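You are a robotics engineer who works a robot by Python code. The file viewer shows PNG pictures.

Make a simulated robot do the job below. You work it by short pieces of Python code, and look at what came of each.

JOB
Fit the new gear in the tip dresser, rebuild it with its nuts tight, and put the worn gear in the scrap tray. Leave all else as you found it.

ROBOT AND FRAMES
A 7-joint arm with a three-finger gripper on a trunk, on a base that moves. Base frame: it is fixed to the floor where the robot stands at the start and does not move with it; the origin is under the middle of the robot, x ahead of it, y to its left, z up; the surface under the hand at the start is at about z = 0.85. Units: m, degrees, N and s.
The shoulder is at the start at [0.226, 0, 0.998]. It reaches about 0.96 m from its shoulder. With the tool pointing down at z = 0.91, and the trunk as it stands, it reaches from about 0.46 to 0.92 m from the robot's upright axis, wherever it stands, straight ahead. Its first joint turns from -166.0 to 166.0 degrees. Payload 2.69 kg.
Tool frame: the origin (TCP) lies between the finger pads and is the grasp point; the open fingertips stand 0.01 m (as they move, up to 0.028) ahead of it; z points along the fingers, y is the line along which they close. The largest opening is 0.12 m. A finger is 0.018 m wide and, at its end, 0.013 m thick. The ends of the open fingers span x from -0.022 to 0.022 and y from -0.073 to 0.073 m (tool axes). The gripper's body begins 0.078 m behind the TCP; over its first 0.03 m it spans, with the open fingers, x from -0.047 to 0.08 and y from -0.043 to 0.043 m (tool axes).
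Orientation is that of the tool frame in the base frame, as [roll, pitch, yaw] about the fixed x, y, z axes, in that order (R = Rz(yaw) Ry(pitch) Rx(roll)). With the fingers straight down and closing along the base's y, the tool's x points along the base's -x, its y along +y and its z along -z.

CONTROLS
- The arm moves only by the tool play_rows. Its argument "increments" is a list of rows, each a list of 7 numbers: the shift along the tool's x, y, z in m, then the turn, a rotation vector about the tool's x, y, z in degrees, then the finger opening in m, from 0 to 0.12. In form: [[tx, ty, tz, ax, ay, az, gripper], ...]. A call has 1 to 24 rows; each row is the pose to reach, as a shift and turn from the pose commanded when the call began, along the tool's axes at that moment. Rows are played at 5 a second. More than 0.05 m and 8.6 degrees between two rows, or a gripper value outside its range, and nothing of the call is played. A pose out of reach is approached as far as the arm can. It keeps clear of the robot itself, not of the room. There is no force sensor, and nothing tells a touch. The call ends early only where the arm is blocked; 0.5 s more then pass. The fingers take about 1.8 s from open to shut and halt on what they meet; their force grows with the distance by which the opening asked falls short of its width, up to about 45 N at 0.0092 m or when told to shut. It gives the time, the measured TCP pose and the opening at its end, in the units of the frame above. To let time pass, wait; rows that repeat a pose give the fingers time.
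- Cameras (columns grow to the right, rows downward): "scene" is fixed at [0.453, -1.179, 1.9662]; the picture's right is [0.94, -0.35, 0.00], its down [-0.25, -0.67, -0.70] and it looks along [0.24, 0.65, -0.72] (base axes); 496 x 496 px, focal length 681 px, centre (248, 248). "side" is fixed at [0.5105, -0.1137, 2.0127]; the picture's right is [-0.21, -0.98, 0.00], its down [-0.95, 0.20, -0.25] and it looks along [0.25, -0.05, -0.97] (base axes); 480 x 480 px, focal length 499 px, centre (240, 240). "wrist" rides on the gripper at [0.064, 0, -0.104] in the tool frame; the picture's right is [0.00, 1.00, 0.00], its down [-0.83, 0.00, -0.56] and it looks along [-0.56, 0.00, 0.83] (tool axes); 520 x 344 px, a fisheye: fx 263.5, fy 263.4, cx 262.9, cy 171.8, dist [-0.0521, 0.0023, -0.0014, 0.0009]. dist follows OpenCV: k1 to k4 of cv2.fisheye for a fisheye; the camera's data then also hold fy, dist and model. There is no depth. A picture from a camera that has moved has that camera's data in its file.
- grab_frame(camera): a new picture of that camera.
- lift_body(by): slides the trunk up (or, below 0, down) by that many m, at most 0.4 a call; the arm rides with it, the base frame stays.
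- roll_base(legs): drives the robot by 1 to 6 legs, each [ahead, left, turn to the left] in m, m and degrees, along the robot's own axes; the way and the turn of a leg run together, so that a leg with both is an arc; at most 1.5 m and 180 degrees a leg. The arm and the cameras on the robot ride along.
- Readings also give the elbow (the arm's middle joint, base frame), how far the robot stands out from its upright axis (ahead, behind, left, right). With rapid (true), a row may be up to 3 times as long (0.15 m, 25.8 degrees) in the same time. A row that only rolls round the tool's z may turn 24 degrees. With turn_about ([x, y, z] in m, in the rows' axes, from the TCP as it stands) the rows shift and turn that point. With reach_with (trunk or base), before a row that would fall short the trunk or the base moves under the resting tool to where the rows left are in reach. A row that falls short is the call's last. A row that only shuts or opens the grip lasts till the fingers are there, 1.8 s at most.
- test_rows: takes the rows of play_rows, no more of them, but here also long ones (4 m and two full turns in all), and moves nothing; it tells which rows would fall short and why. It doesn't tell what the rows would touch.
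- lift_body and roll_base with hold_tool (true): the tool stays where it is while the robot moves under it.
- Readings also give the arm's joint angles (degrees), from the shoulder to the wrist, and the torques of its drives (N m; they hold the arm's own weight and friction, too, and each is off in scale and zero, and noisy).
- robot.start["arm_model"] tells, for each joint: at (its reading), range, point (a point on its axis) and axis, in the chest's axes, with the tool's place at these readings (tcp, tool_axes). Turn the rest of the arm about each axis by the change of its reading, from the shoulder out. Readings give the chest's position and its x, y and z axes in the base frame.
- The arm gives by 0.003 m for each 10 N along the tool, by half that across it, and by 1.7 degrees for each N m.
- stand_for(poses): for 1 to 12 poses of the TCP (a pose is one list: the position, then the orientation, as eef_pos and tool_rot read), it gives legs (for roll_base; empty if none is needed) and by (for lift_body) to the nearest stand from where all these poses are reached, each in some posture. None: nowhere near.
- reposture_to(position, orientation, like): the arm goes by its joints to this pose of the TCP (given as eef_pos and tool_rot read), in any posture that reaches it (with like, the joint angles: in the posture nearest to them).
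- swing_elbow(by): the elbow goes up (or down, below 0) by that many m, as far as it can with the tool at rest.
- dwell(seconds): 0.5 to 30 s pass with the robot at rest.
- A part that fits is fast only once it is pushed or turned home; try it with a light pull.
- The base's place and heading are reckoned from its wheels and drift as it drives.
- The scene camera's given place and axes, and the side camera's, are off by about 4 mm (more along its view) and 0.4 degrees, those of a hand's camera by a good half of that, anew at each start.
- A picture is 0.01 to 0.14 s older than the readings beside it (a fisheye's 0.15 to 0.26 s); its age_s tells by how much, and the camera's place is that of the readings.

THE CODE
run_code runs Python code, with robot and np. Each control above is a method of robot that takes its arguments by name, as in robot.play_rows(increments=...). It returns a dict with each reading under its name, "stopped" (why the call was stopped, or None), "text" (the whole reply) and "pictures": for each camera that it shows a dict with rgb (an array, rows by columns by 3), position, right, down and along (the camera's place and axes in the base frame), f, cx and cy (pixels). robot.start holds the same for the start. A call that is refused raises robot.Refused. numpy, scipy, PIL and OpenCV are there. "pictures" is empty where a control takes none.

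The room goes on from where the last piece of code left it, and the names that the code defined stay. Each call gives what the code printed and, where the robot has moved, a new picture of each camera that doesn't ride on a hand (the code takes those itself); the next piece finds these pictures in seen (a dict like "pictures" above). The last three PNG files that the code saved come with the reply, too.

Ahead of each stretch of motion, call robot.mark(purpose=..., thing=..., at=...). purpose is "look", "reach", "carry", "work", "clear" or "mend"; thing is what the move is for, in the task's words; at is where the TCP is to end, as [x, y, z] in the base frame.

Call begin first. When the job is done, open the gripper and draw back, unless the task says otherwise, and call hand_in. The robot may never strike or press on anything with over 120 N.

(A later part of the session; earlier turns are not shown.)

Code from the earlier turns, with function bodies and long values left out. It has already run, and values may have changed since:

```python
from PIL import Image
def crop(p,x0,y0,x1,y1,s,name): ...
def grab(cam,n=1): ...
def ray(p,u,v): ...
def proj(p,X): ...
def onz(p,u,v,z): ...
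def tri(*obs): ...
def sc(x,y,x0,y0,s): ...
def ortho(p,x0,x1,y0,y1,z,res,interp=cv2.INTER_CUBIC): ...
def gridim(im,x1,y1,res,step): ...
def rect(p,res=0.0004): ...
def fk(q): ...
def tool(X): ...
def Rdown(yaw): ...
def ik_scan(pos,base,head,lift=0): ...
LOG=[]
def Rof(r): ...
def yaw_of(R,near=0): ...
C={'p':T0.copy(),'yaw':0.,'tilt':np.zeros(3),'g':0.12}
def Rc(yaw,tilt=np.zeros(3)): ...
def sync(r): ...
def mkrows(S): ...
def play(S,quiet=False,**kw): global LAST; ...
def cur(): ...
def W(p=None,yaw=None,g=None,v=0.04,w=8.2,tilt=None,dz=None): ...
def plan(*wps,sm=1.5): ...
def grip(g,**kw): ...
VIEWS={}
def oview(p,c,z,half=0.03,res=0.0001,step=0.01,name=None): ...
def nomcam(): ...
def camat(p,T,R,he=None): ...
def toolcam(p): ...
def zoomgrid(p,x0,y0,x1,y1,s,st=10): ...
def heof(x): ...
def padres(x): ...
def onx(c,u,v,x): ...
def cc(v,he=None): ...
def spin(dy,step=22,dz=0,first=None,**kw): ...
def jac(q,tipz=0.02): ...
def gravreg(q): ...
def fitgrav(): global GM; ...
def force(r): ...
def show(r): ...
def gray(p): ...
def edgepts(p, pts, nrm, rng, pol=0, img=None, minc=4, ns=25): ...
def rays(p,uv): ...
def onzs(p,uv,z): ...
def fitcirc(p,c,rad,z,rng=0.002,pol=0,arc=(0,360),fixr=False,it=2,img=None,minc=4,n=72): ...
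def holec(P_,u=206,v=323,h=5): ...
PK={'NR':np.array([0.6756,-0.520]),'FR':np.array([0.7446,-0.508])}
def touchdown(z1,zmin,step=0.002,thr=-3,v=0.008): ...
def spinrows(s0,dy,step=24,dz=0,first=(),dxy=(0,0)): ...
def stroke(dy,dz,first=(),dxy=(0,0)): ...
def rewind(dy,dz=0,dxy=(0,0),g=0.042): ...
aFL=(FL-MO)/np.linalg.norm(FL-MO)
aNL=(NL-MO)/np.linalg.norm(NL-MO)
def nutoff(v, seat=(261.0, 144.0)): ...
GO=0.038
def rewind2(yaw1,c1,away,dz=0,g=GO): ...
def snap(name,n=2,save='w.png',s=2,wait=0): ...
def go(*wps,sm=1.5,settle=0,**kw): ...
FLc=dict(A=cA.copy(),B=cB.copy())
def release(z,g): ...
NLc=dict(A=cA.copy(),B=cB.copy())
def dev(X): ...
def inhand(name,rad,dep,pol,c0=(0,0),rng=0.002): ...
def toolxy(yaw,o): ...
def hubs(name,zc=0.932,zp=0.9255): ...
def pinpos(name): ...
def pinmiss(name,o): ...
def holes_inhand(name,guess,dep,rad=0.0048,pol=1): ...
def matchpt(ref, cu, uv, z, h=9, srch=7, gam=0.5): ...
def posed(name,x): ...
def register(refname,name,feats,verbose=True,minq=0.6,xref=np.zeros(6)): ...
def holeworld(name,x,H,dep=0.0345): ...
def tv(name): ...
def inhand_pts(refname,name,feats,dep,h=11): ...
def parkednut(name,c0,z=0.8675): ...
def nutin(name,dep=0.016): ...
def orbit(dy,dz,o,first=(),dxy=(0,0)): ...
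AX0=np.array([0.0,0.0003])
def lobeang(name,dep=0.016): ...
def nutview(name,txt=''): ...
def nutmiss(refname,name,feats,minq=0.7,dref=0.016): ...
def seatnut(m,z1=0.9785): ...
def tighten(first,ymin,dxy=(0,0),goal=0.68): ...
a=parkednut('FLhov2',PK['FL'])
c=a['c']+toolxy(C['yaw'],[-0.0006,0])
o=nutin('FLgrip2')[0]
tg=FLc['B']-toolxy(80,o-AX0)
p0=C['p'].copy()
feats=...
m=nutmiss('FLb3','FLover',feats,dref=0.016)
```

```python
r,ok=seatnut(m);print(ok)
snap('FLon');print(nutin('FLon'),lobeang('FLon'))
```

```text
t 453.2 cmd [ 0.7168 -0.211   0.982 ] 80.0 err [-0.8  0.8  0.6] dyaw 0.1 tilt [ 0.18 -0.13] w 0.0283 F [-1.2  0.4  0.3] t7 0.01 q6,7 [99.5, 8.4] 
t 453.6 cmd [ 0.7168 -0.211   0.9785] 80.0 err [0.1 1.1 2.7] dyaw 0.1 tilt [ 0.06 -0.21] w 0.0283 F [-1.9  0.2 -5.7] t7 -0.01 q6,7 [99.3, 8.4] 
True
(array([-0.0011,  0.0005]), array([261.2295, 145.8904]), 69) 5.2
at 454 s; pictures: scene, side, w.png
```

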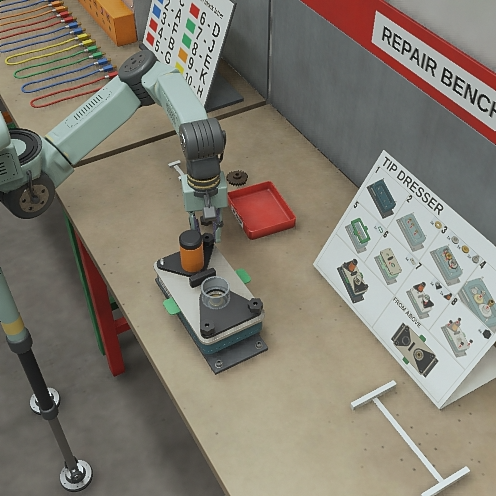

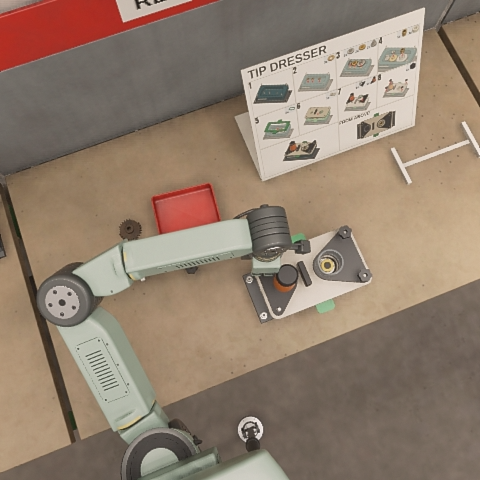

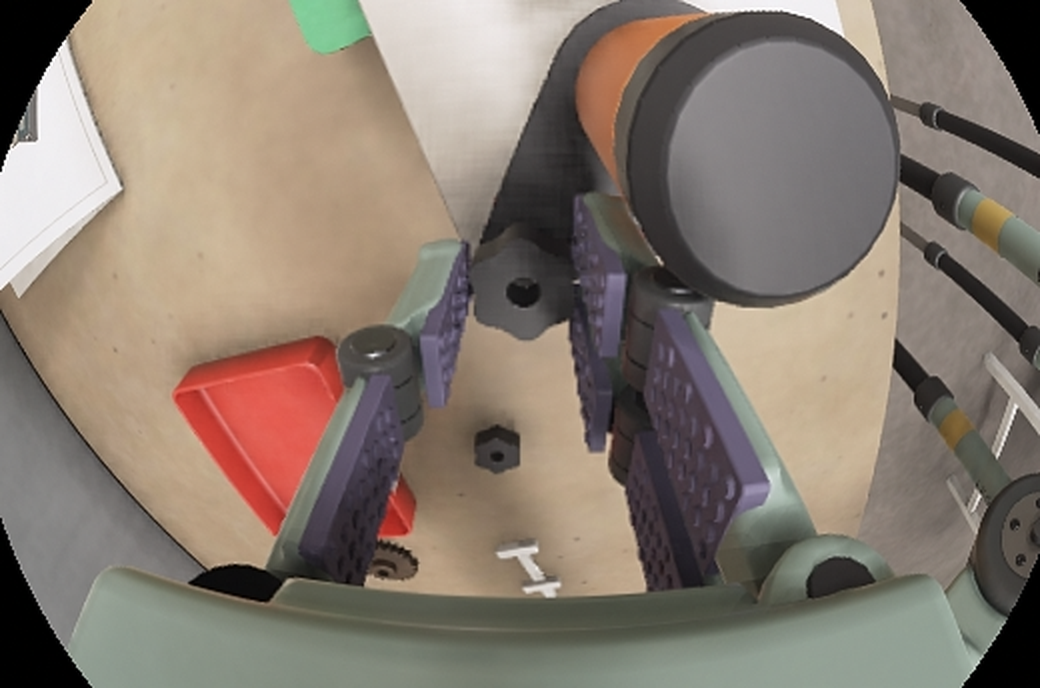

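```python
for i,(c_,r_) in enumerate(LOG[-75:]):
    print(len(LOG)-75+i,r_['clock'],np.round(c_['p'],4),'%.0f'%c_['yaw'],c_['g'],np.round((np.array(r_['eef_pos'])-c_['p'])*1000,1),r_['grip_width'],np.round(force(r_),1),r_['joint torques'][6])
ims=[nutview(n) for n in ['FRon','NRon','FLon','FLb3']]
Image.fromarray(np.hstack(ims)).save('n.png')
```

```text
194 323.3 [ 0.6714 -0.2497  1.012 ] -55 0.034 [-0.8 -0.1 -0.2] 0.0446 [0.  0.4 5.4] -0.01
195 324.6 [ 0.6714 -0.2497  0.9995] -55 0.034 [-0.7  0.7  3.4] 0.0446 [0.1 1.7 0.4] -0.07
196 325.1 [ 0.6714 -0.2497  0.9975] -55 0.034 [-0.7  0.7  5.4] 0.0446 [-0.1  2.1 -6.1] 0.08
197 325.6 [ 0.6714 -0.2503  1.0015] -55 0.034 [0.1 0.5 1.6] 0.0446 [1.4 1.2 3.6] 0.06
198 326.4 [ 0.6714 -0.2503  1.0015] -55 0.066 [0.2 0.5 1.7] 0.0663 [-0.1  0.3 -0.1] 0.01
199 331.4 [ 0.8632 -0.3359  0.937 ] 100 0.072 [-0.2  0.6 -0.5] 0.0719 [-0.4 -0.4 -0.3] -0.04
200 332.7 [ 0.8634 -0.3356  0.897 ] 100 0.072 [-1.2  0.5  2.3] 0.0725 [-0.4 -0.2 -0.5] -0.05
201 333.6 [ 0.8634 -0.3356  0.897 ] 100 0.046 [-1.1  0.4  2.3] 0.055 [-0.6 -0.2 -0.5] -0.01
202 337.0 [ 0.6894 -0.3543  1.002 ] 100 0.046 [-0.9  1.3  1.5] 0.055 [-0.3 -0.2  1.6] -0.03
203 338.1 [ 0.6886 -0.3555  0.99  ] 100 0.046 [-0.7  1.1  2.2] 0.055 [-0.4 -0.5 -0.4] -0.08
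204 339.0 [ 0.6886 -0.3555  0.979 ] 100 0.046 [-0.7  0.1  3.2] 0.055 [-0.6 -0.2 -3.7] 0.05
205 339.3 [ 0.6886 -0.3555  0.977 ] 100 0.046 [-0.7  0.2  5.2] 0.055 [-0.8 -0.2 -7.6] 0.0
206 340.1 [ 0.6886 -0.3555  0.98  ] 100 0.07 [0.6 0.5 0. ] 0.0701 [-0.3 -0.3 -0.1] -0.06
207 343.2 [ 0.7446 -0.508   0.905 ] 175 0.044 [ 0.4 -0.7  1. ] 0.0439 [-0.2  0.5 -0.8] 0.01
208 344.2 [ 0.7449 -0.5085  0.8835] 175 0.044 [0.8 0.3 1. ] 0.0439 [-0.2 -0.3 -0.8] -0.01
209 345.1 [ 0.7449 -0.5085  0.8835] 175 0.0 [0.7 0.3 0.9] 0.0285 [-0.3 -0.1 -1.1] -0.04
210 348.3 [ 0.7511 -0.404   0.988 ] 253 0.0 [-1.4  1.   1.2] 0.0285 [-0.5  0.  -0.5] 0.03
211 349.2 [ 0.7504 -0.4052  0.981 ] 253 0.0 [ 0.9 -0.2  1.7] 0.0285 [ 1.1 -1.3 -0.5] 0.04
212 349.6 [ 0.7504 -0.4052  0.979 ] 253 0.0 [-0.2  1.1  1.6] 0.0285 [ 1.4 -1.5 -1.6] -0.04
213 350.0 [ 0.7504 -0.4052  0.977 ] 253 0.0 [-0.3  1.1  3.6] 0.0285 [-0.2 -0.1 -7.1] 0.03
214 353.4 [ 0.7499 -0.4054  0.9764] -72 0.0 [-0.7 -0.6  3. ] 0.0277 [-0.3  0.2 -3.8] 0.01
215 354.0 [ 0.7499 -0.4054  0.9814] -72 0.0 [-0.7 -0.6 -2. ] 0.0277 [0.7 1.5 4.2] -0.02
216 354.4 [ 0.7499 -0.4054  0.9785] -72 0.0 [-0.7 -0.6  0.9] 0.0277 [1.4 2.8 0.6] -0.04
217 358.3 [ 0.7506 -0.4053  0.9785] 253 0.042 [-0.9 -0.2  1. ] 0.0417 [-0.3  0.2 -0.5] 0.01
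218 362.4 [ 0.7506 -0.4053  0.9776] -72 0.0 [-1.5  0.4  0.6] 0.028 [0.7 2.2 1.8] 0.05
219 366.3 [ 0.7506 -0.4053  0.9776] 253 0.042 [ 0.4  0.4 -0.2] 0.0417 [-0.3 -0.2  0.1] 0.04
220 370.4 [ 0.7506 -0.4053  0.9767] -72 0.0 [ 0.5 -1.1  0.3] 0.0276 [-2.   2.6 -0.8] 0.01
221 374.3 [ 0.7506 -0.4053  0.9767] 253 0.042 [-0.3  0.6  0.9] 0.0416 [-0.8  0.4 -0.6] -0.06
222 378.6 [ 0.7506 -0.4053  0.9758] -72 0.0 [-1.2  0.5  2. ] 0.0276 [0.2 0.6 0.6] 0.02
223 382.5 [ 0.7506 -0.4053  0.9758] 253 0.042 [-0.7  0.4  2.2] 0.0415 [-0.5 -0.3 -0.9] 0.0
224 384.8 [ 0.7506 -0.4053  0.9755] 158 0.0 [0.7 1.5 0.7] 0.0279 [-0.6  0.2  0.2] -0.03
225 385.4 [ 0.7506 -0.4053  0.9754] 138 0.0 [0.9 1.3 0.7] 0.0279 [-3.   2.2 -0.2] 0.03
226 386.1 [ 0.7506 -0.4053  0.9754] 118 0.0 [1.1 1.2 0.7] 0.0279 [-3.   2.  -0.2] 0.06
227 386.6 [ 0.7506 -0.4053  0.9753] 98 0.0 [0.7 0.6 0.6] 0.0279 [-3.   2.2 -0.2] 0.24
228 387.2 [ 0.7506 -0.4053  0.9753] 90 0.0 [0.8 0.6 0.6] 0.0279 [-2.5  1.6 -0.3] 0.32
229 387.8 [ 0.7506 -0.4053  0.9753] 82 0.0 [0.8 0.2 0.6] 0.0279 [-2.9  1.9 -0.2] 0.32
230 388.3 [ 0.7506 -0.4053  0.9753] 74 0.0 [ 0.4 -1.2  0.7] 0.0279 [-2.1  4.4 -0.2] 0.26
231 388.8 [ 0.7506 -0.4053  0.9752] 66 0.0 [-1.1 -1.3  1.1] 0.0272 [-0.9  5.2 -0.5] 0.19
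232 389.4 [ 0.7506 -0.4053  0.9752] 58 0.0 [-1.4 -1.1  1.1] 0.0272 [1.  4.2 0.4] 0.5
233 389.9 [ 0.7506 -0.4053  0.9752] 52 0.0 [-1.5 -1.   1.1] 0.0274 [ 0.8  4.7 -0.2] 0.58
234 390.4 [ 0.7506 -0.4053  0.9752] 46 0.0 [-1.  -1.8  1. ] 0.0274 [ 1.5  5.1 -0.3] 0.67
235 390.9 [ 0.7506 -0.4053  0.9752] 40 0.0 [-1.2 -1.7  1. ] 0.0274 [ 0.3  4.4 -0.9] 0.76
236 391.5 [ 0.7506 -0.4053  0.9752] 33 0.0 [0.9 0.  0.7] 0.0274 [-1.9  3.9 -0.9] 0.2
237 392.1 [ 0.7506 -0.4053  0.9752] 26 0.0 [ 1.  -0.2  0.7] 0.0282 [-2.6  4.7 -0. ] 0.37
238 392.6 [ 0.7506 -0.4053  0.9752] 19 0.0 [ 0.4 -0.5  0.7] 0.0282 [-2.1  4.7  0.1] 0.3
239 393.1 [ 0.7506 -0.4053  0.9752] 12 0.0 [-0.2  0.2  1.9] 0.0282 [-1.7  5.9  0. ] 0.24
240 393.8 [ 0.7506 -0.4053  0.9752] 12 0.044 [-0.9  2.1  2.2] 0.0432 [-0.3  0.6  0.1] 0.04
241 397.4 [ 0.6756 -0.52    0.905 ] 125 0.044 [0.4 1.4 1.9] 0.0432 [-0.2 -0.3 -0.5] 0.05
242 398.5 [ 0.6754 -0.5205  0.8845] 125 0.044 [ 0.4  1.7 -0.1] 0.0432 [-0.5 -0.1  0. ] 0.01
243 399.4 [ 0.6754 -0.5205  0.8845] 125 0.0 [ 0.5  1.7 -0.2] 0.0281 [-0.3 -0.   0.3] -0.08
244 403.3 [ 0.6479 -0.4224  0.989 ] 240 0.0 [-0.5 -0.2  1.1] 0.0281 [-0.8 -0.1 -0.5] -0.07
245 404.4 [ 0.6485 -0.4225  0.982 ] 240 0.0 [-2.   0.7 -0.2] 0.0281 [-0.2 -0.3 -0.3] -0.06
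246 404.7 [ 0.6485 -0.4225  0.9785] 240 0.0 [-0.7 -0.7  2.7] 0.0281 [-0.4  1.  -4.7] -0.03
247 408.2 [ 0.6482 -0.4226  0.9779] -85 0.0 [-1.5 -0.8  2.1] 0.028 [2.4 2.1 0.5] 0.01
248 408.7 [ 0.6482 -0.4226  0.9829] -85 0.0 [-1.5 -0.8 -2.9] 0.028 [1.4 3.8 8.9] 0.01
249 409.1 [ 0.6482 -0.4226  0.9785] -85 0.0 [-1.5 -0.7  1.5] 0.028 [ 0.2  3.8 -0.7] 0.05
250 413.0 [ 0.6479 -0.4231  0.9785] 240 0.042 [0.2 0.  1.7] 0.0416 [-0.5  0.5 -0.3] 0.02
251 417.1 [ 0.6479 -0.4231  0.9776] -85 0.0 [ 0.2 -0.1  1.9] 0.028 [-0.3  2.8  0. ] 0.03
252 421.2 [ 0.6479 -0.4231  0.9776] 240 0.042 [-1.1  1.3  2.1] 0.0416 [-0.6  0.5  0.3] 0.02
253 425.3 [ 0.6479 -0.4231  0.9767] -85 0.0 [-0.7 -0.2  1.9] 0.0276 [-2.4  4.  -0.3] 0.04
254 429.2 [ 0.6479 -0.4231  0.9767] 240 0.042 [-1.1  1.1  0.7] 0.0415 [-0.3  0.1 -0.9] 0.06
255 433.4 [ 0.6479 -0.4231  0.9758] -85 0.0 [-0.1  0.4  0.5] 0.0276 [0.2 0.5 0.4] 0.09
256 437.1 [ 0.6479 -0.4231  0.9758] 224 0.042 [-0.1  0.4  0.4] 0.0418 [-0.4 -0.2 -0.1] 0.04
257 440.0 [ 0.6479 -0.4231  0.9754] 74 0.0 [-0.3  0.   1.5] 0.0277 [-1.   0.5  0.5] 0.02
258 440.7 [ 0.6479 -0.4231  0.9753] 52 0.0 [-0.3  0.   1.5] 0.0277 [-0.2  0.2  0.1] 0.3
259 441.7 [ 0.6479 -0.4231  0.9753] 40 0.0 [-0.3  0.1  1.5] 0.0277 [-0.5  0.5  3.3] 0.39
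260 442.3 [ 0.6479 -0.4231  0.9753] 28 0.0 [-0.3  0.1  1.5] 0.0277 [ 0.6 -0.3  5.4] 0.64
261 442.9 [ 0.6479 -0.4231  0.9752] 19 0.0 [-0.1  0.1  1.7] 0.0281 [-0.1  0.1  3.2] 0.75
262 444.2 [ 0.6479 -0.4231  0.9752] 19 0.042 [-0.7 -0.1  1.9] 0.0414 [-0.1 -0.  -0.5] -0.04
263 447.8 [ 0.7708 -0.1181  0.905 ] 50 0.042 [-1.2 -0.3  1. ] 0.0414 [-0.4  0.1 -0.1] -0.03
264 448.9 [ 0.7699 -0.119   0.8835] 50 0.042 [-0.6  0.2  0.8] 0.0414 [-0.5 -0.3  1. ] -0.09
265 449.8 [ 0.7699 -0.119   0.8835] 50 0.0 [-0.7  0.2  0.9] 0.0283 [-0.6  0.1  1.2] 0.01
266 452.1 [ 0.717  -0.2101  0.989 ] 80 0.0 [-0.7  1.  -0.3] 0.0283 [-0.2 -0.3 -0.7] -0.07
267 453.2 [ 0.7168 -0.211   0.982 ] 80 0.0 [-0.8  0.8  0.6] 0.0283 [-1.2  0.4  0.3] 0.01
268 453.6 [ 0.7168 -0.211   0.9785] 80 0.0 [0.1 1.1 2.7] 0.0283 [-1.9  0.2 -5.7] -0.01
at 454 s; pictures: n.png
```

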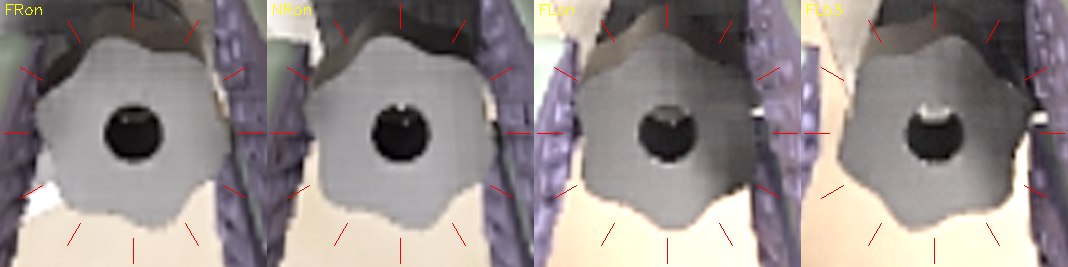

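```python
robot.mark(purpose='work',thing='far left nut',at=[float(FLc['A'][0]),float(FLc['A'][1]),0.978])
o=nutin('FLon')[0]-AX0
S=orbit(-163,-0.0006,o,first=(10,28),dxy=FLc['A']-FLc['B']+np.array([0,0.0004]))
print(np.round(S[:,:4],4))
r=play(S)
r=go(W(dz=0.005,v=0.005),sm=0.001)
snap('FLs1');print(nutin('FLs1'),lobeang('FLs1'))
```

```text
Traceback (most recent call last):
  File "code109", line 4, in <module>
    print(np.round(S[:,:4],4))
                   ~^^^^^^
TypeError: list indices must be integers or slices, not tuple
at 454 s; pictures: none, as the robot has not moved
```

```python
print(np.round(np.array(S)[:,:4],4))
r=play(S)
r=go(W(dz=0.005,v=0.005),sm=0.001)
snap('FLs1');print(nutin('FLs1'),lobeang('FLs1'))
```

```text
[[  0.7165  -0.2109   0.9785  70.    ]
 [  0.716   -0.2106   0.9784  52.    ]
 [  0.7155  -0.2101   0.9783  29.5   ]
 [  0.7151  -0.2095   0.9782   7.    ]
 [  0.7149  -0.2089   0.9781 -15.5   ]
 [  0.7148  -0.2083   0.9781 -38.    ]
 [  0.7149  -0.2077   0.978  -60.5   ]
 [  0.7151  -0.2073   0.9779 -83.    ]]
t 455.8 cmd [ 0.7151 -0.2073  0.9779] -83.0 err [-0.3  0.5  2.9] dyaw 0.1 tilt [ 0.06 -0.5 ] w 0.0282 F [-2.8  2.7 -5.8] t7 0.03 q6,7 [106.1, 168.0] 
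t 456.3 cmd [ 0.7151 -0.2073  0.9829] -83.0 err [-0.3  0.4 -2.1] dyaw 0.1 tilt [-0.05 -0.41] w 0.0282 F [-3.   1.8 10.2] t7 0.01 q6,7 [106.2, 168.0] 
(array([-0.0009,  0.0006]), array([261.4122, 145.5725]), 71) 6.4
at 456 s; pictures: scene, side, w.png
```

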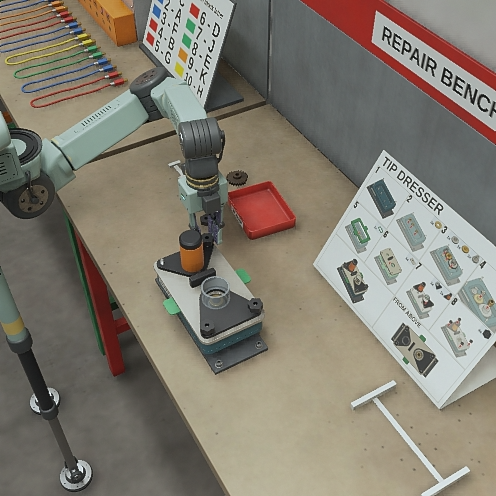

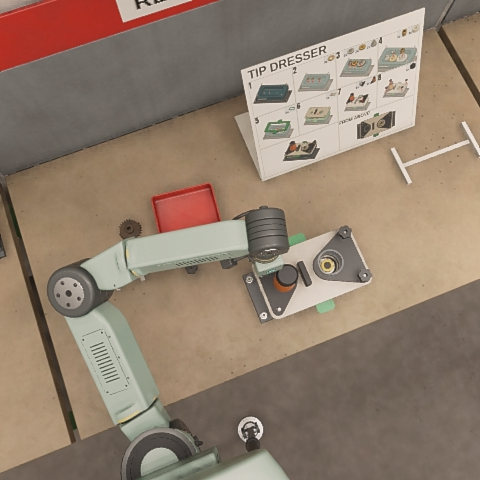

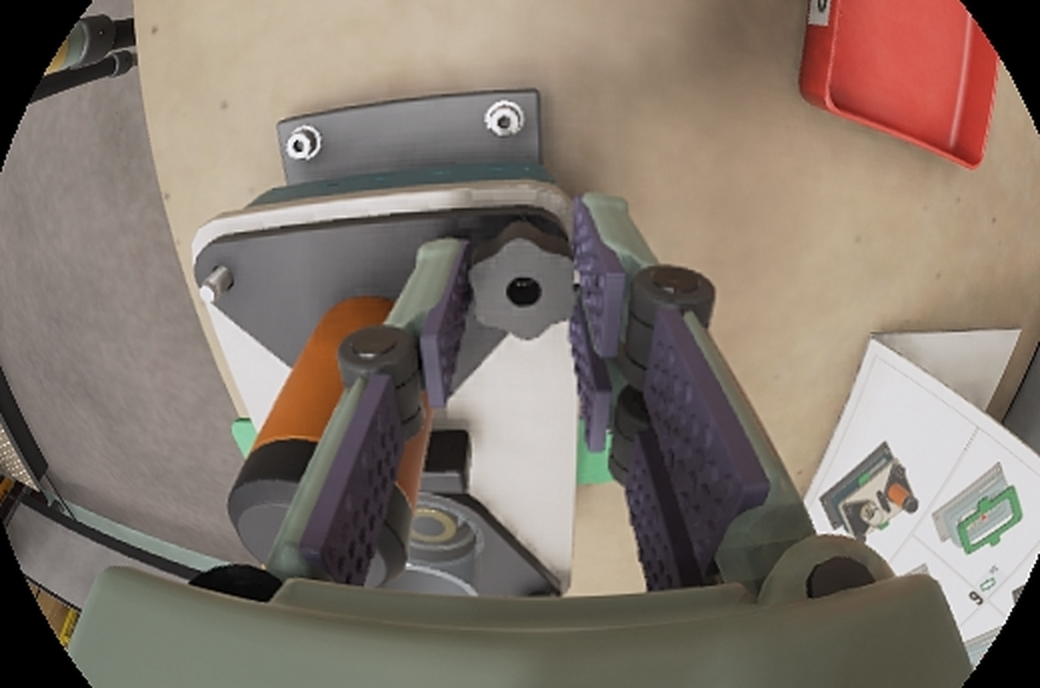

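```python
tot=163
r=go(W([*C['p'][:2],0.9792],v=0.01),sm=0.001)
for k in range(3):
    grip(GO,quiet=True)
    r=rewind2(80,FLc['B'],aFL);show(r)
    r=stroke(-163,-163/360e3,dxy=FLc['A']-FLc['B']);tot+=163
    snap('FLs%d'%(k+2));print(tot,nutin('FLs%d'%(k+2)),lobeang('FLs%d'%(k+2)))
    if np.abs(force(r)).max()>10 or r['joint torques'][6]>0.2: break
```

```text
t 456.7 cmd [ 0.7151 -0.2073  0.9792] -83.0 err [-0.3  0.4  1.6] dyaw 0.1 tilt [ 0.05 -0.4 ] w 0.0282 F [-2.8  2.4 -1.2] t7 0.06 q6,7 [106.2, 168.0] 
t 459.6 cmd [ 0.7174 -0.209   0.9792] 80.0 err [0.3 1.5 0.8] dyaw 0.2 tilt [-0.12 -0.08] w 0.0376 F [-0.8 -0.1  0.3] t7 0.02 q6,7 [97.6, 9.5] 
t 462.5 cmd [ 0.7161 -0.208   0.9787] -83.0 err [1.1 0.6 0.8] dyaw 0.0 tilt [ 0.11 -0.09] w 0.0273 F [-1.2  4.7 -0.2] t7 -0.03 q6,7 [105.3, 168.6] 
326 (array([ 0.0004, -0.0002]), array([259.7809, 143.2121]), 72) 22.5
t 464.9 cmd [ 0.7174 -0.209   0.9787] 80.0 err [-1.5  0.4  0.8] dyaw 0.0 tilt [-0.  0.] w 0.0379 F [-0.7  0.2  1.2] t7 0.06 q6,7 [97.3, 9.5] 
t 467.6 cmd [ 0.7161 -0.208   0.9783] -83.0 err [-1.   1.9  0.1] dyaw 0.4 tilt [-0.16 -0.32] w 0.0279 F [-2.8  4.   2. ] t7 0.03 q6,7 [104.5, 168.5] 
489 (array([-0.0001,  0.0006]), array([261.3598, 144.0695]), 65) -21.1
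t 470.1 cmd [ 0.7174 -0.209   0.9783] 80.0 err [0.4 1.4 0.7] dyaw 0.1 tilt [-0.1   0.02] w 0.0376 F [-0.5  0.3 -0.2] t7 0.02 q6,7 [97.0, 9.8] 
t 472.8 cmd [ 0.7161 -0.208   0.9778] -83.0 err [-1.2 -1.4  1.1] dyaw -0.2 tilt [ 0.04 -0.3 ] w 0.0283 F [-1.9  4.1 -0.1] t7 0.03 q6,7 [106.3, 168.1] 
652 (array([0.0003, 0.0003]), array([260.9374, 143.3621]), 72) -2.8
at 473 s; pictures: scene, side, w.png
```

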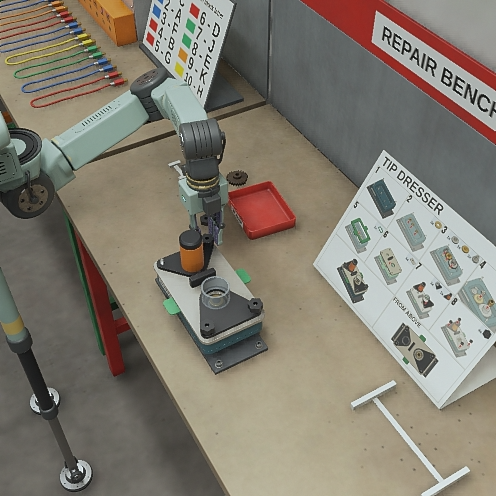

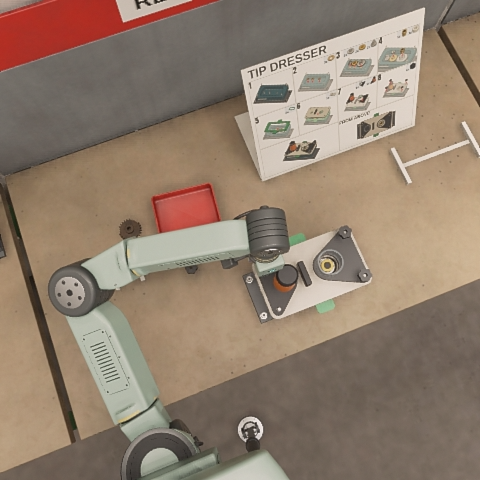

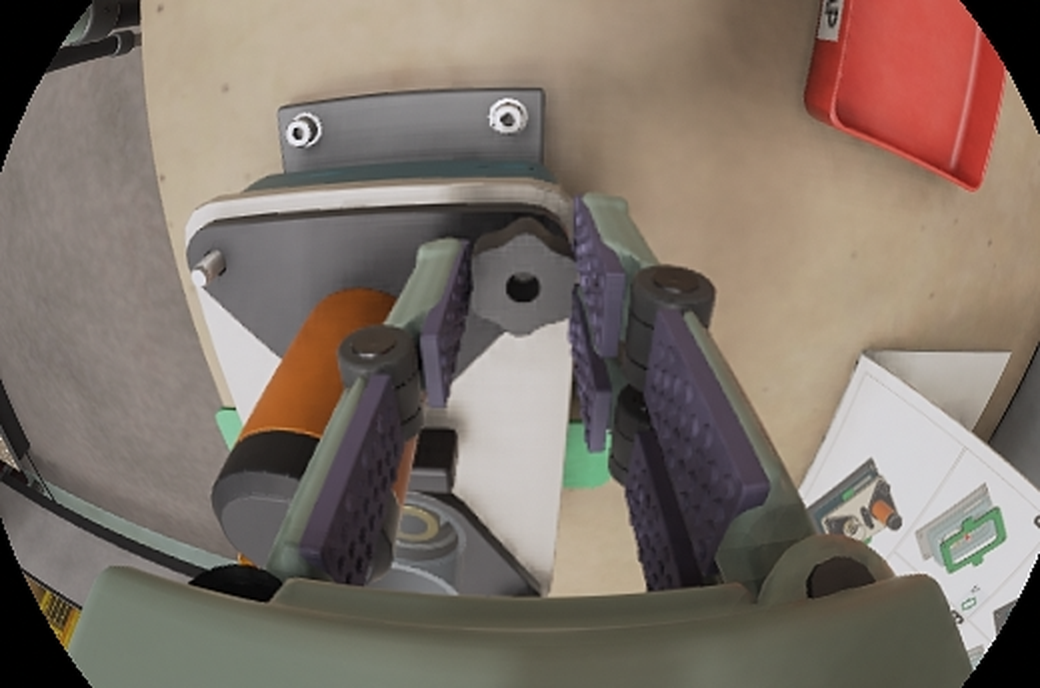

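```python
for k in range(3,7):
    grip(GO,quiet=True)
    r=rewind2(80,FLc['B'],aFL);show(r)
    r=stroke(-163,-163/360e3,dxy=FLc['A']-FLc['B']);tot+=163
    snap('FLs%d'%(k+2));print(tot,nutin('FLs%d'%(k+2)),lobeang('FLs%d'%(k+2)))
    if np.abs(force(r)).max()>10 or r['joint torques'][6]>0.2: break
```

```text
t 475.2 cmd [ 0.7174 -0.209   0.9778] 80.0 err [-0.4 -0.2  1.6] dyaw 0.2 tilt [-0.06  0.21] w 0.0379 F [-0.6 -0.1 -0.8] t7 -0.03 q6,7 [97.6, 9.5] 
t 477.9 cmd [ 0.7161 -0.208   0.9774] -83.0 err [ 0.4 -0.7  0.8] dyaw -0.2 tilt [ 0.12 -0.19] w 0.0275 F [-3.3  4.7 -0.4] t7 -0.05 q6,7 [104.6, 169.0] 
815 (array([ 0.0005, -0.0002]), array([259.8447, 143.0311]), 69) 8.7
t 480.3 cmd [ 0.7174 -0.209   0.9774] 80.0 err [-0.4  0.8  1.3] dyaw 0.3 tilt [0.12 0.08] w 0.0374 F [-0.6 -0.3 -0.5] t7 0.0 q6,7 [96.9, 9.5] 
t 483.0 cmd [ 0.7161 -0.208   0.9769] -83.0 err [-0.3 -1.   0.1] dyaw -0.3 tilt [ 0.05 -0.4 ] w 0.028 F [-1.4  6.3 -0.2] t7 -0.02 q6,7 [106.2, 168.3] 
978 (array([0.001 , 0.0007]), array([261.6184, 142.1301]), 68) 25.0
t 485.4 cmd [ 0.7174 -0.209   0.9769] 80.0 err [0.3 0.6 1.8] dyaw 0.2 tilt [-0.02 -0.1 ] w 0.0378 F [-0.7 -0.3 -1.8] t7 0.0 q6,7 [97.4, 9.5] 
t 488.1 cmd [ 0.7161 -0.208   0.9765] -83.0 err [-1.8 -0.3  0.7] dyaw -0.3 tilt [ 0.15 -0.39] w 0.0279 F [-1.   4.  -0.6] t7 0.0 q6,7 [104.4, 169.0] 
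1141 (array([0.0004, 0.0004]), array([260.9761, 143.1818]), 63) -19.6
t 490.5 cmd [ 0.7174 -0.209   0.9765] 80.0 err [-2.2  2.7  0.5] dyaw 0.1 tilt [-0.08  0.12] w 0.0377 F [-0.3 -0.4  0.6] t7 0.04 q6,7 [96.9, 9.7] 
t 493.2 cmd [ 0.7161 -0.208   0.976 ] -83.0 err [ 0.7 -1.2  0.7] dyaw -0.2 tilt [ 0.05 -0.4 ] w 0.0274 F [-4.3  8.   1.7] t7 -0.01 q6,7 [107.6, 167.6] 
1304 (array([0.0015, 0.0002]), array([260.727 , 141.2565]), 66) -1.4
at 493 s; pictures: scene, side, w.png
```

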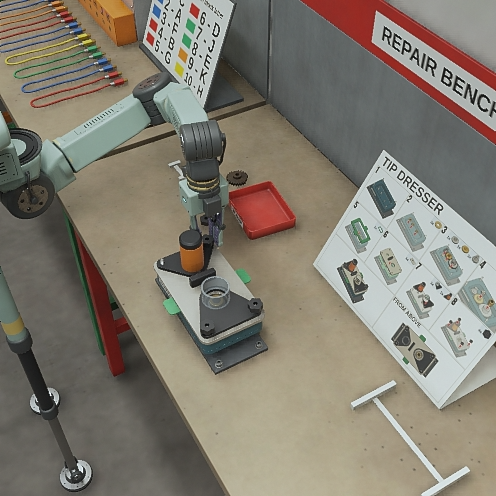

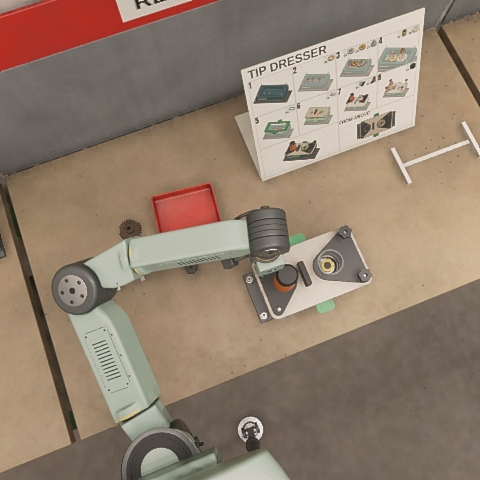

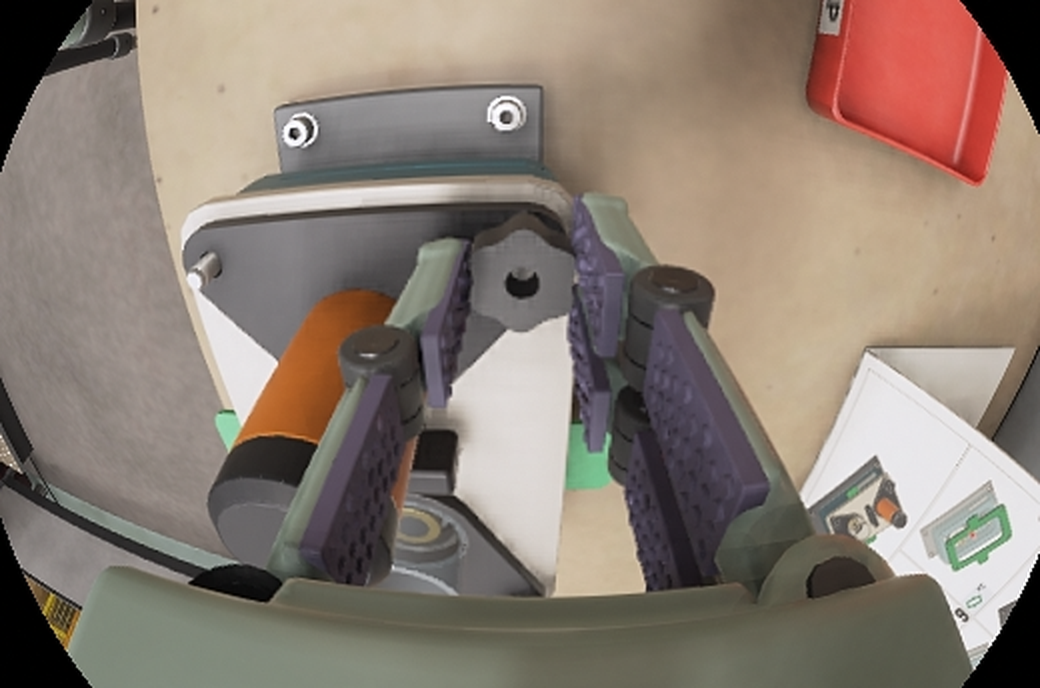

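```python
A2=FLc['A']+np.array([0.0005,-0.001])
def flc(y): return A2+(FLc['B']-A2)*(y+83)/163
grip(GO,quiet=True)
r=rewind2(-83+119,flc(36),aFL);show(r)
r=stroke(-119,-119/360e3,dxy=A2-flc(36));tot+=119
snap('FLs9');print(tot,nutin('FLs9'),lobeang('FLs9'))
Image.fromarray(np.hstack([nutview(n) for n in ['FLs8','FLs9','NRt','FRt']])).save('n.png')
```

```text
t 495.4 cmd [ 0.7172 -0.209   0.976 ] 36.0 err [0.2 1.2 1.3] dyaw 0.1 tilt [0.36 0.02] w 0.0382 F [-0.4  0.3  0.7] t7 0.01 q6,7 [96.6, 53.7] 
t 497.7 cmd [ 0.7166 -0.209   0.9757] -83.0 err [-0.9 -0.3  0.5] dyaw -0.4 tilt [-0.04 -0.51] w 0.0279 F [2.3 5.4 0.5] t7 0.07 q6,7 [106.7, 168.2] 
1423 (array([0.0013, 0.0006]), array([261.3751, 141.7313]), 64) 2.9
at 498 s; pictures: scene, side, w.png, n.png
```

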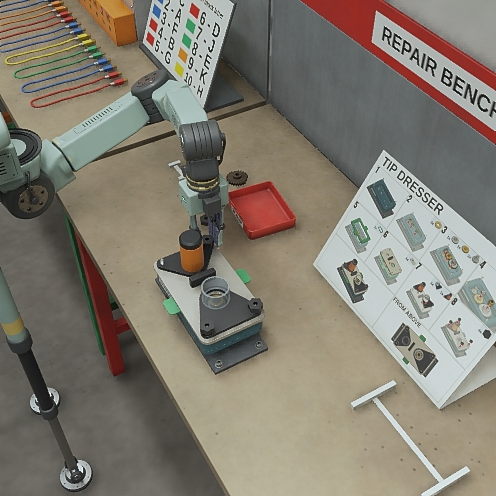

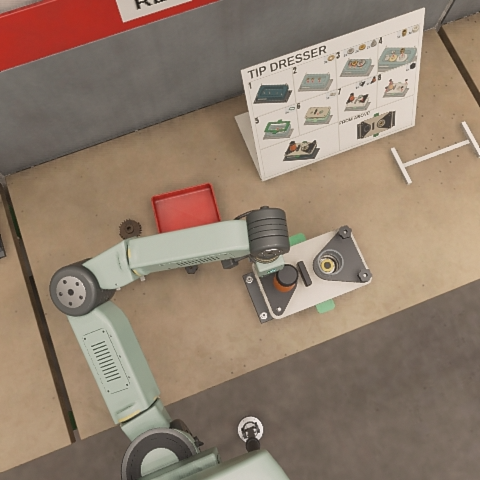

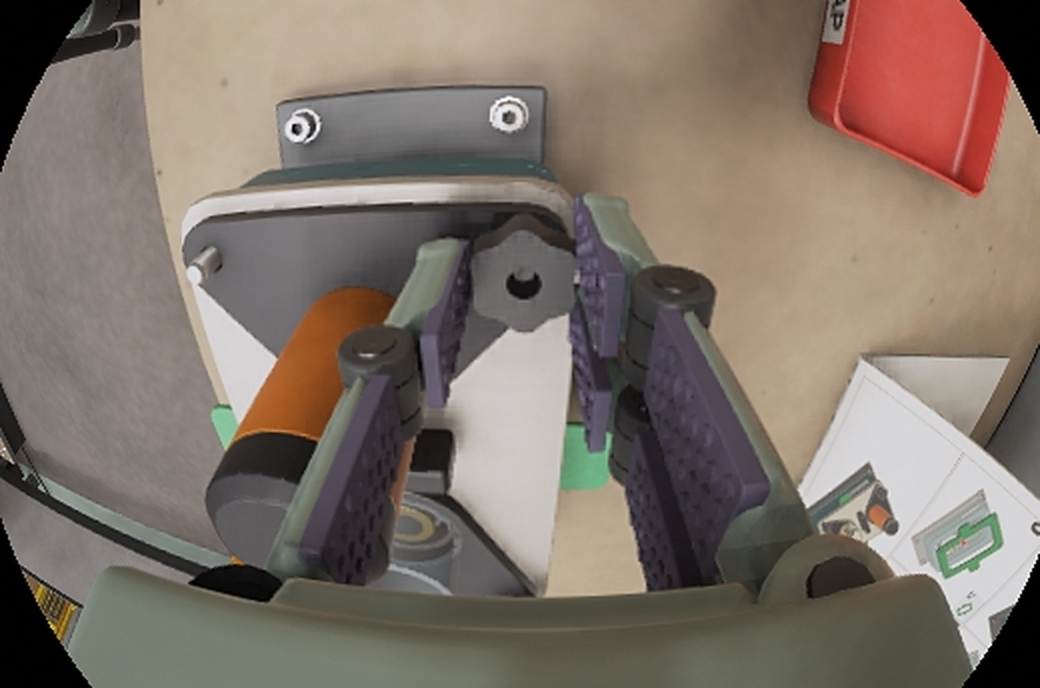

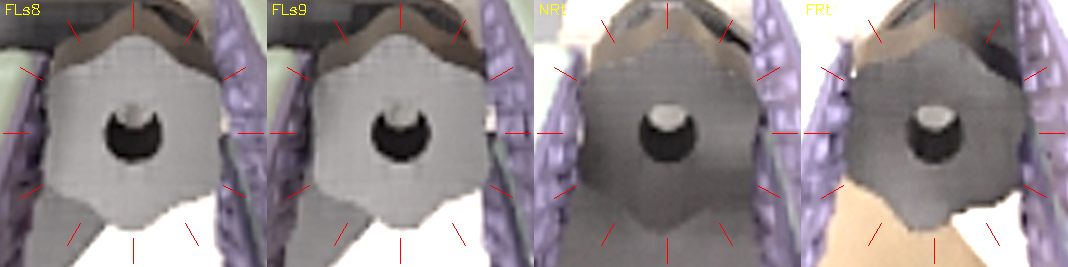

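```python
grip(GO,quiet=True)
r=rewind2(49,flc(49),aFL);show(r)
r,a_,pk=tighten(46,-83,dxy=(flc(-20)-flc(49)),goal=0.68);print(tot+a_,pk)
snap('FLt');print(nutin('FLt'),lobeang('FLt'))
Image.fromarray(np.hstack([nutview(n) for n in ['FLs9','FLt','NRt','FRt']])).save('n.png')
```

```text
t 500.2 cmd [ 0.7172 -0.209   0.9757] 49.0 err [-1.2  1.3  1.3] dyaw 0.4 tilt [0.13 0.15] w 0.038 F [-0.7 -0.2 -1.2] t7 -0.01 q6,7 [96.8, 40.1] 
t 501.8 cmd [ 0.7169 -0.209   0.9756] 3.0 err [-2.4  0.1  1.5] dyaw 0.8 tilt [ 0.12 -0.29] w 0.028 F [-0.3  2.8  0.8] t7 0.28 q6,7 [103.3, 82.4] 
t 502.4 cmd [ 0.7169 -0.209   0.9755] -9.0 err [-2.1  1.   0.9] dyaw 0.6 tilt [-0.31 -0.06] w 0.0275 F [ 5.5 -0.8  0.2] t7 0.39 q6,7 [102.4, 95.1] 
58 2.2
t 503.1 cmd [ 0.7169 -0.209   0.9755] -21.0 err [-2.1  1.4  0.9] dyaw 0.8 tilt [-0.35 -0.08] w 0.0275 F [ 2.5  0.1 -0.2] t7 0.51 q6,7 [104.1, 106.1] 
70 5.3
t 503.6 cmd [ 0.7169 -0.209   0.9755] -30.0 err [-1.7  1.2  1.3] dyaw 1.2 tilt [-0.1  -0.18] w 0.0271 F [ 4.9 -2.3 -0.3] t7 0.67 q6,7 [102.3, 115.6] 
79 6.3
t 504.2 cmd [ 0.7169 -0.209   0.9755] -39.0 err [-1.6  1.5  1.3] dyaw 1.6 tilt [-0.22  0.04] w 0.0276 F [ 5.1 -1.7  0. ] t7 0.78 q6,7 [103.6, 123.6] 
88 7.0
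1511 0.78
(array([-0.0013, -0.0002]), array([259.924 , 146.1399]), 58) 6.9
at 504 s; pictures: scene, side, w.png, n.png
```

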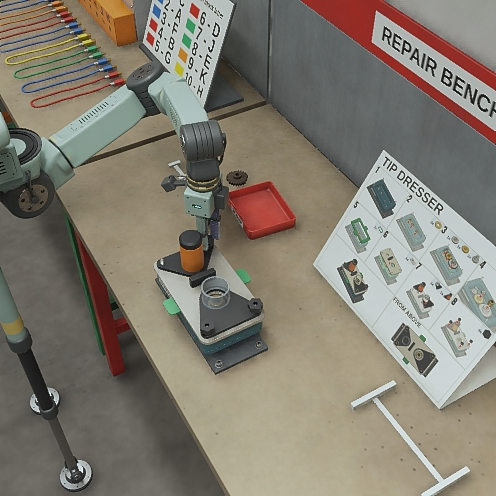

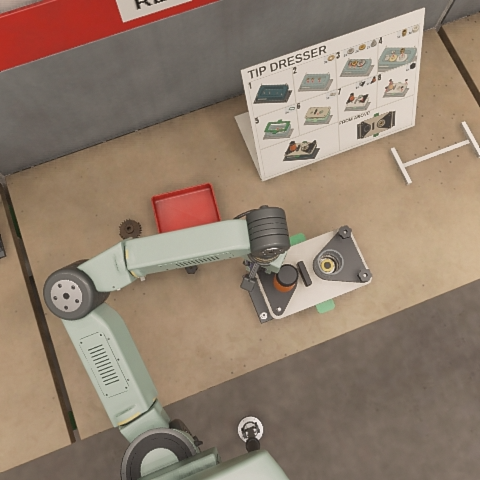

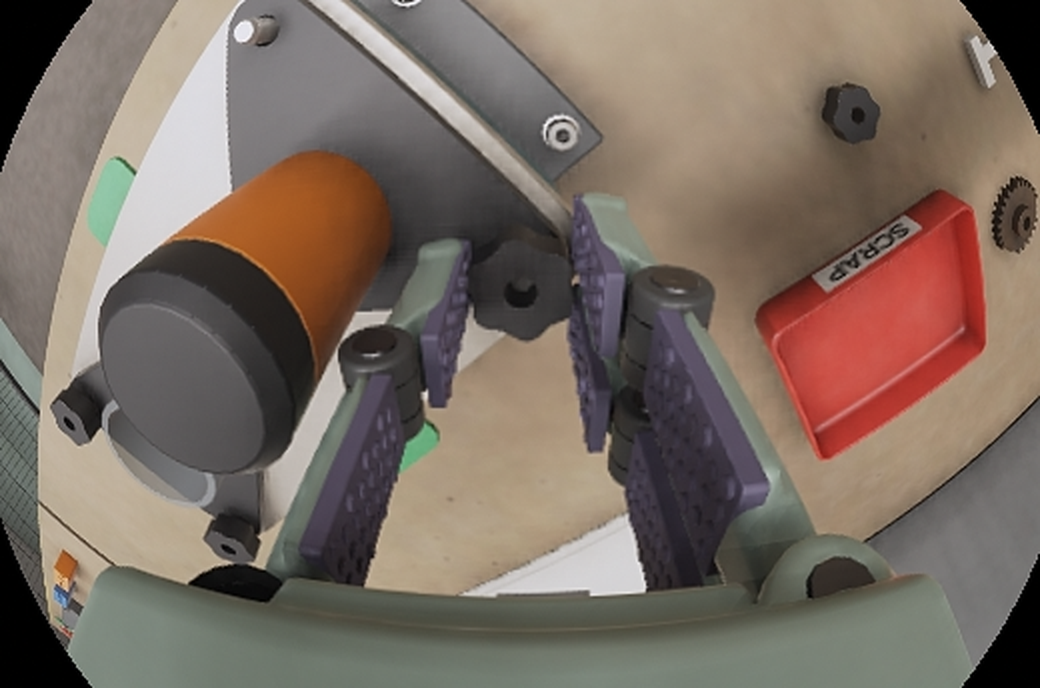

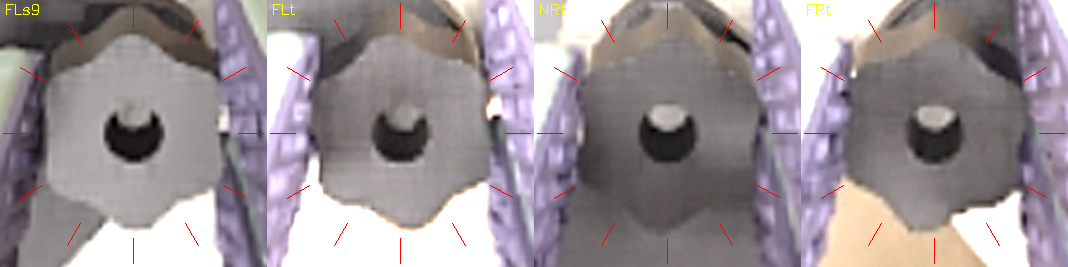

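```python
print(nutin('NLparked'),lobeang('NLparked'), nutin('FLparked'),lobeang('FLparked'))
Image.fromarray(np.hstack([nutview(n) for n in ['NLparked','FLparked','NLoB','NLfree']])).save('n.png')
crop(VIEWS['NLoB'],0,0,520,344,2,'w2.png')
crop(VIEWS['NLfree'],0,0,520,344,2,'w3.png')
for i,(c_,r_) in enumerate(LOG):
    if np.linalg.norm(c_['p'][:2]-NLc['B'])<0.01 or (i>0 and np.linalg.norm(LOG[i-1][0]['p'][:2]-NLc['B'])<0.01): print(i,r_['clock'],np.round(c_['p'],4),'%.0f'%c_['yaw'],c_['g'],np.round((np.array(r_['eef_pos'])-c_['p'])*1000,1),r_['grip_width'],np.round(force(r_),1),r_['joint torques'][6],r_['joint angles'][6])
```

```text
(array([-0.0003,  0.0006]), array([261.3474, 144.5157]), 41) 9.2 (array([-0.0012,  0.0013]), array([262.6793, 146.075 ]), 39) -24.5
102 176.1 [ 0.61   -0.2239  0.995 ] -60 0.038 [-1.   0.8  1.6] 0.0378 [ 0.1 -0.3 -0.7] -0.03 128.7
103 177.1 [ 0.6136 -0.2255  0.9755] -60 0.038 [-1.2  0.6  2.5] 0.0378 [-0.1 -0.2 -0.7] 0.02 128.7
104 178.0 [ 0.6136 -0.2255  0.9755] -60 0.0 [-1.4  0.3  2. ] 0.0277 [-2.4 -1.  -1. ] -0.01 128.6
105 179.9 [ 0.6136 -0.2255  0.9758] 66 0.0 [ 1.  -1.5  2.6] 0.0277 [-1.4  0.8  0.5] 0.06 5.8
106 181.6 [ 0.6139 -0.2257  0.9762] 194 0.0 [1.6 0.9 1.4] 0.0277 [-3.6  1.  -4.1] -0.03 -121.6
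107 182.2 [ 0.6139 -0.2257  0.9762] 194 0.038 [-0.3 -0.8  0.4] 0.0378 [ 0.2 -0.3 -1.6] -0.01 -121.5
108 184.9 [ 0.614  -0.2251  0.9762] -57 0.038 [-1.9  0.2  1.6] 0.0378 [ 0.2 -0.  -1.3] 0.03 125.6
109 188.3 [ 0.6146 -0.2257  0.9769] 188 0.0 [ 0.7 -0.1  0.4] 0.0279 [-2.2  0.3 -0. ] -0.03 -116.7
110 188.9 [ 0.6146 -0.2257  0.9769] 188 0.038 [-0.6  0.   1.1] 0.0375 [ 0.1 -0.  -0.9] 0.04 -116.9
111 191.6 [ 0.614  -0.2251  0.9769] -57 0.038 [-1.1 -0.5  0.6] 0.0375 [ 0.2  0.3 -1.4] 0.05 125.5
112 195.3 [ 0.6146 -0.2257  0.9776] 188 0.0 [-0.7 -1.2  1.4] 0.0275 [-3.3  2.4  0.5] -0.03 -116.0
113 195.8 [ 0.6146 -0.2257  0.9776] 188 0.038 [-2.1  1.8  1.2] 0.0374 [-0.2 -0.2 -0.6] 0.03 -115.8
114 198.5 [ 0.614  -0.2251  0.9776] -57 0.038 [-1.7  1.1  1.6] 0.0374 [-0.2  0.1 -1.5] -0.07 125.4
115 202.0 [ 0.6146 -0.2257  0.9782] 188 0.0 [-1.4 -0.1  0.9] 0.0276 [-1.9 -2.9 -1.2] 0.01 -116.3
116 202.5 [ 0.6146 -0.2257  0.9782] 188 0.038 [ 1.1 -0.5  2.6] 0.0379 [-0.1  0.2 -1.1] 0.03 -116.4
117 205.2 [ 0.614  -0.2251  0.9782] -57 0.038 [-1.6  0.4 -0.1] 0.0379 [-0.  -0.2 -0.3] -0.01 125.3
118 208.7 [ 0.6146 -0.2257  0.9789] 188 0.0 [-0.4  0.1  0.9] 0.0276 [-4.8  2.5 -0.9] -0.04 -115.9
119 209.3 [ 0.6146 -0.2257  0.9789] 188 0.038 [ 0.  -0.3 -0.1] 0.0385 [ 0.  -0.4 -2.4] -0.06 -115.8
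120 212.0 [ 0.614  -0.2251  0.9789] -57 0.038 [-0.9 -0.7  1.9] 0.0385 [ 0.2  0.6 -1.6] -0.04 126.0
121 215.5 [ 0.6146 -0.2257  0.9826] 188 0.0 [-0.9  0.   1.1] 0.0279 [-0.4  0.3 -0.4] 0.02 -116.4
122 216.3 [ 0.6146 -0.2257  0.9906] 188 0.0 [-0.8  0.7  1.4] 0.0279 [-0.4  0.5 -0.7] 0.0 -115.9
123 220.2 [ 0.76   -0.054   0.8815] 70 0.0 [0.1 0.2 3.5] 0.0279 [-0.1  0.3 -5.1] -0.05 33.9
at 504 s; pictures: n.png, w2.png, w3.png
```

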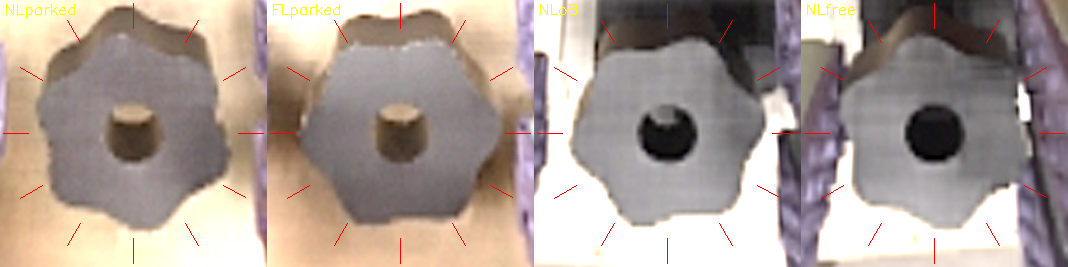

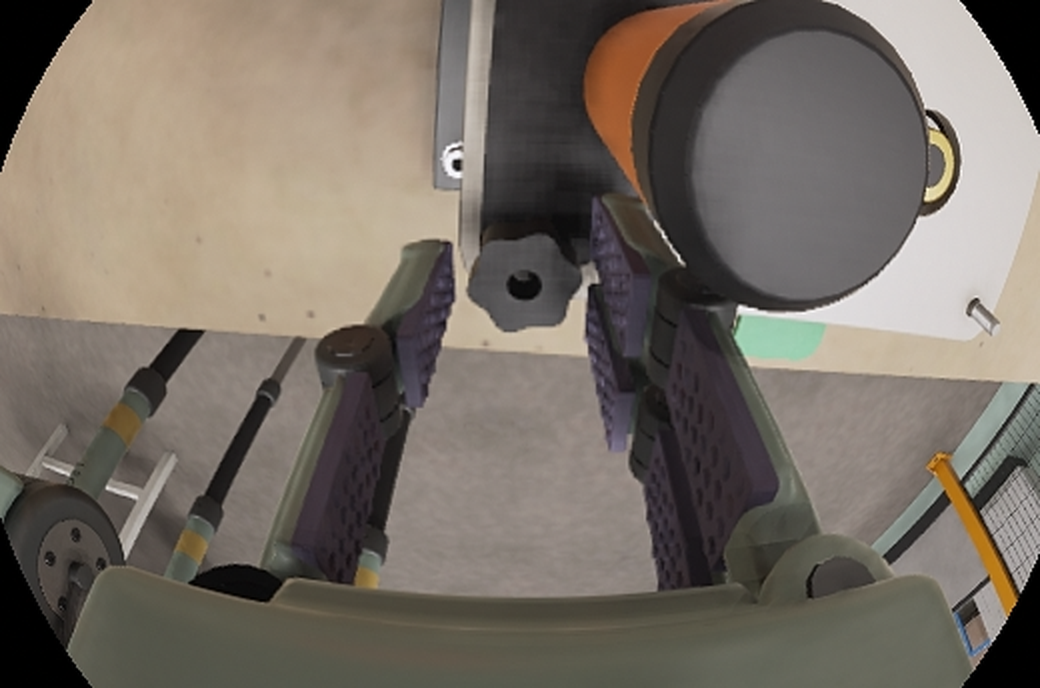

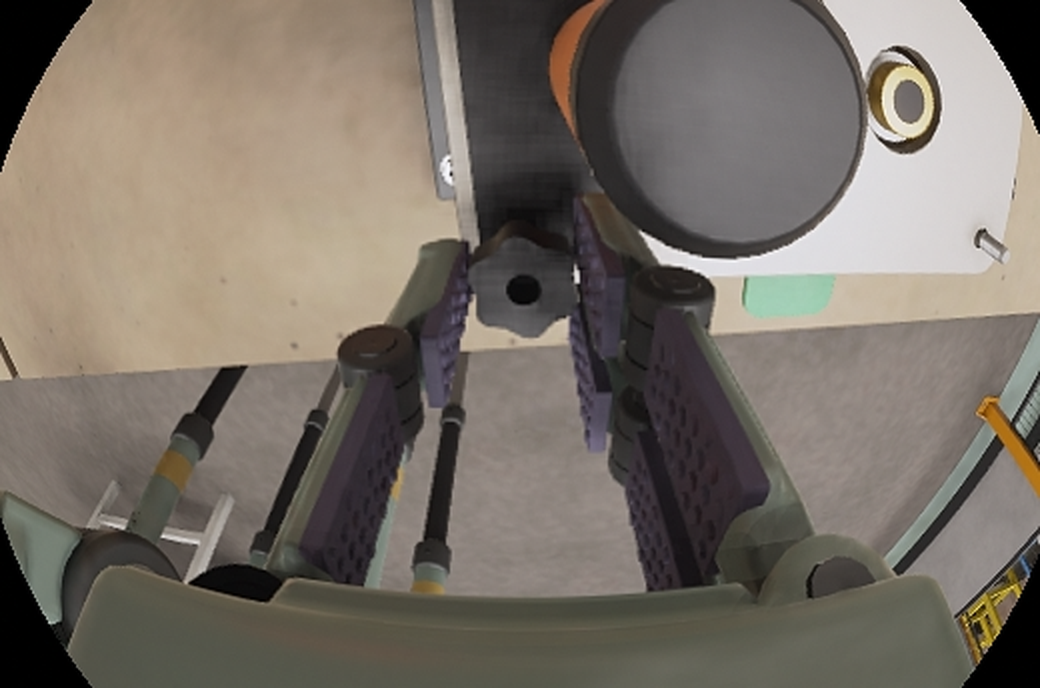

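```python
robot.mark(purpose='clear',thing='far left nut',at=[float(C['p'][0]),float(C['p'][1]),1.0])
r=grip(0.040,quiet=True);show(r)
snap('FLdone',save=None)
tg=PK['NL']+np.array([-0.001,-0.001])
robot.mark(purpose='reach',thing='near left nut',at=[float(tg[0]),float(tg[1]),0.8835])
p0=C['p'].copy()
r=go(W([*(p0[:2]+0.002*aFL),1.0],v=0.02,g=0.040),W([0.735,-0.155,1.002],yaw=5,g=0.042,v=0.03),W([*(tg+[-0.003,-0.01]),0.94],yaw=66,v=0.03),W([*tg,0.905],yaw=76,v=0.018),sm=1.3,settle=1)
snap('NLhov2')
a=parkednut('NLhov2',PK['NL']);print(a['c'],a['c']-PK['NL'],a['n'])
```

```text
t 504.7 cmd [ 0.7169 -0.209   0.9755] -39.0 err [0.1 0.8 0.5] dyaw 0.3 tilt [-0.36  0.03] w 0.0404 F [ 0.   0.2 -0.3] t7 0.05 q6,7 [103.8, 125.2] 
t 508.8 cmd [ 0.759 -0.055  0.905] 76.0 err [-2.2 -0.1  2.5] dyaw 0.0 tilt [-0.05 -0.19] w 0.0418 F [-0.3 -0.2 -0.6] t7 -0.05 q6,7 [90.9, 30.7] 
[ 0.7606 -0.0555] [ 0.0006 -0.0015] 46
at 509 s; pictures: scene, side, w.png
```

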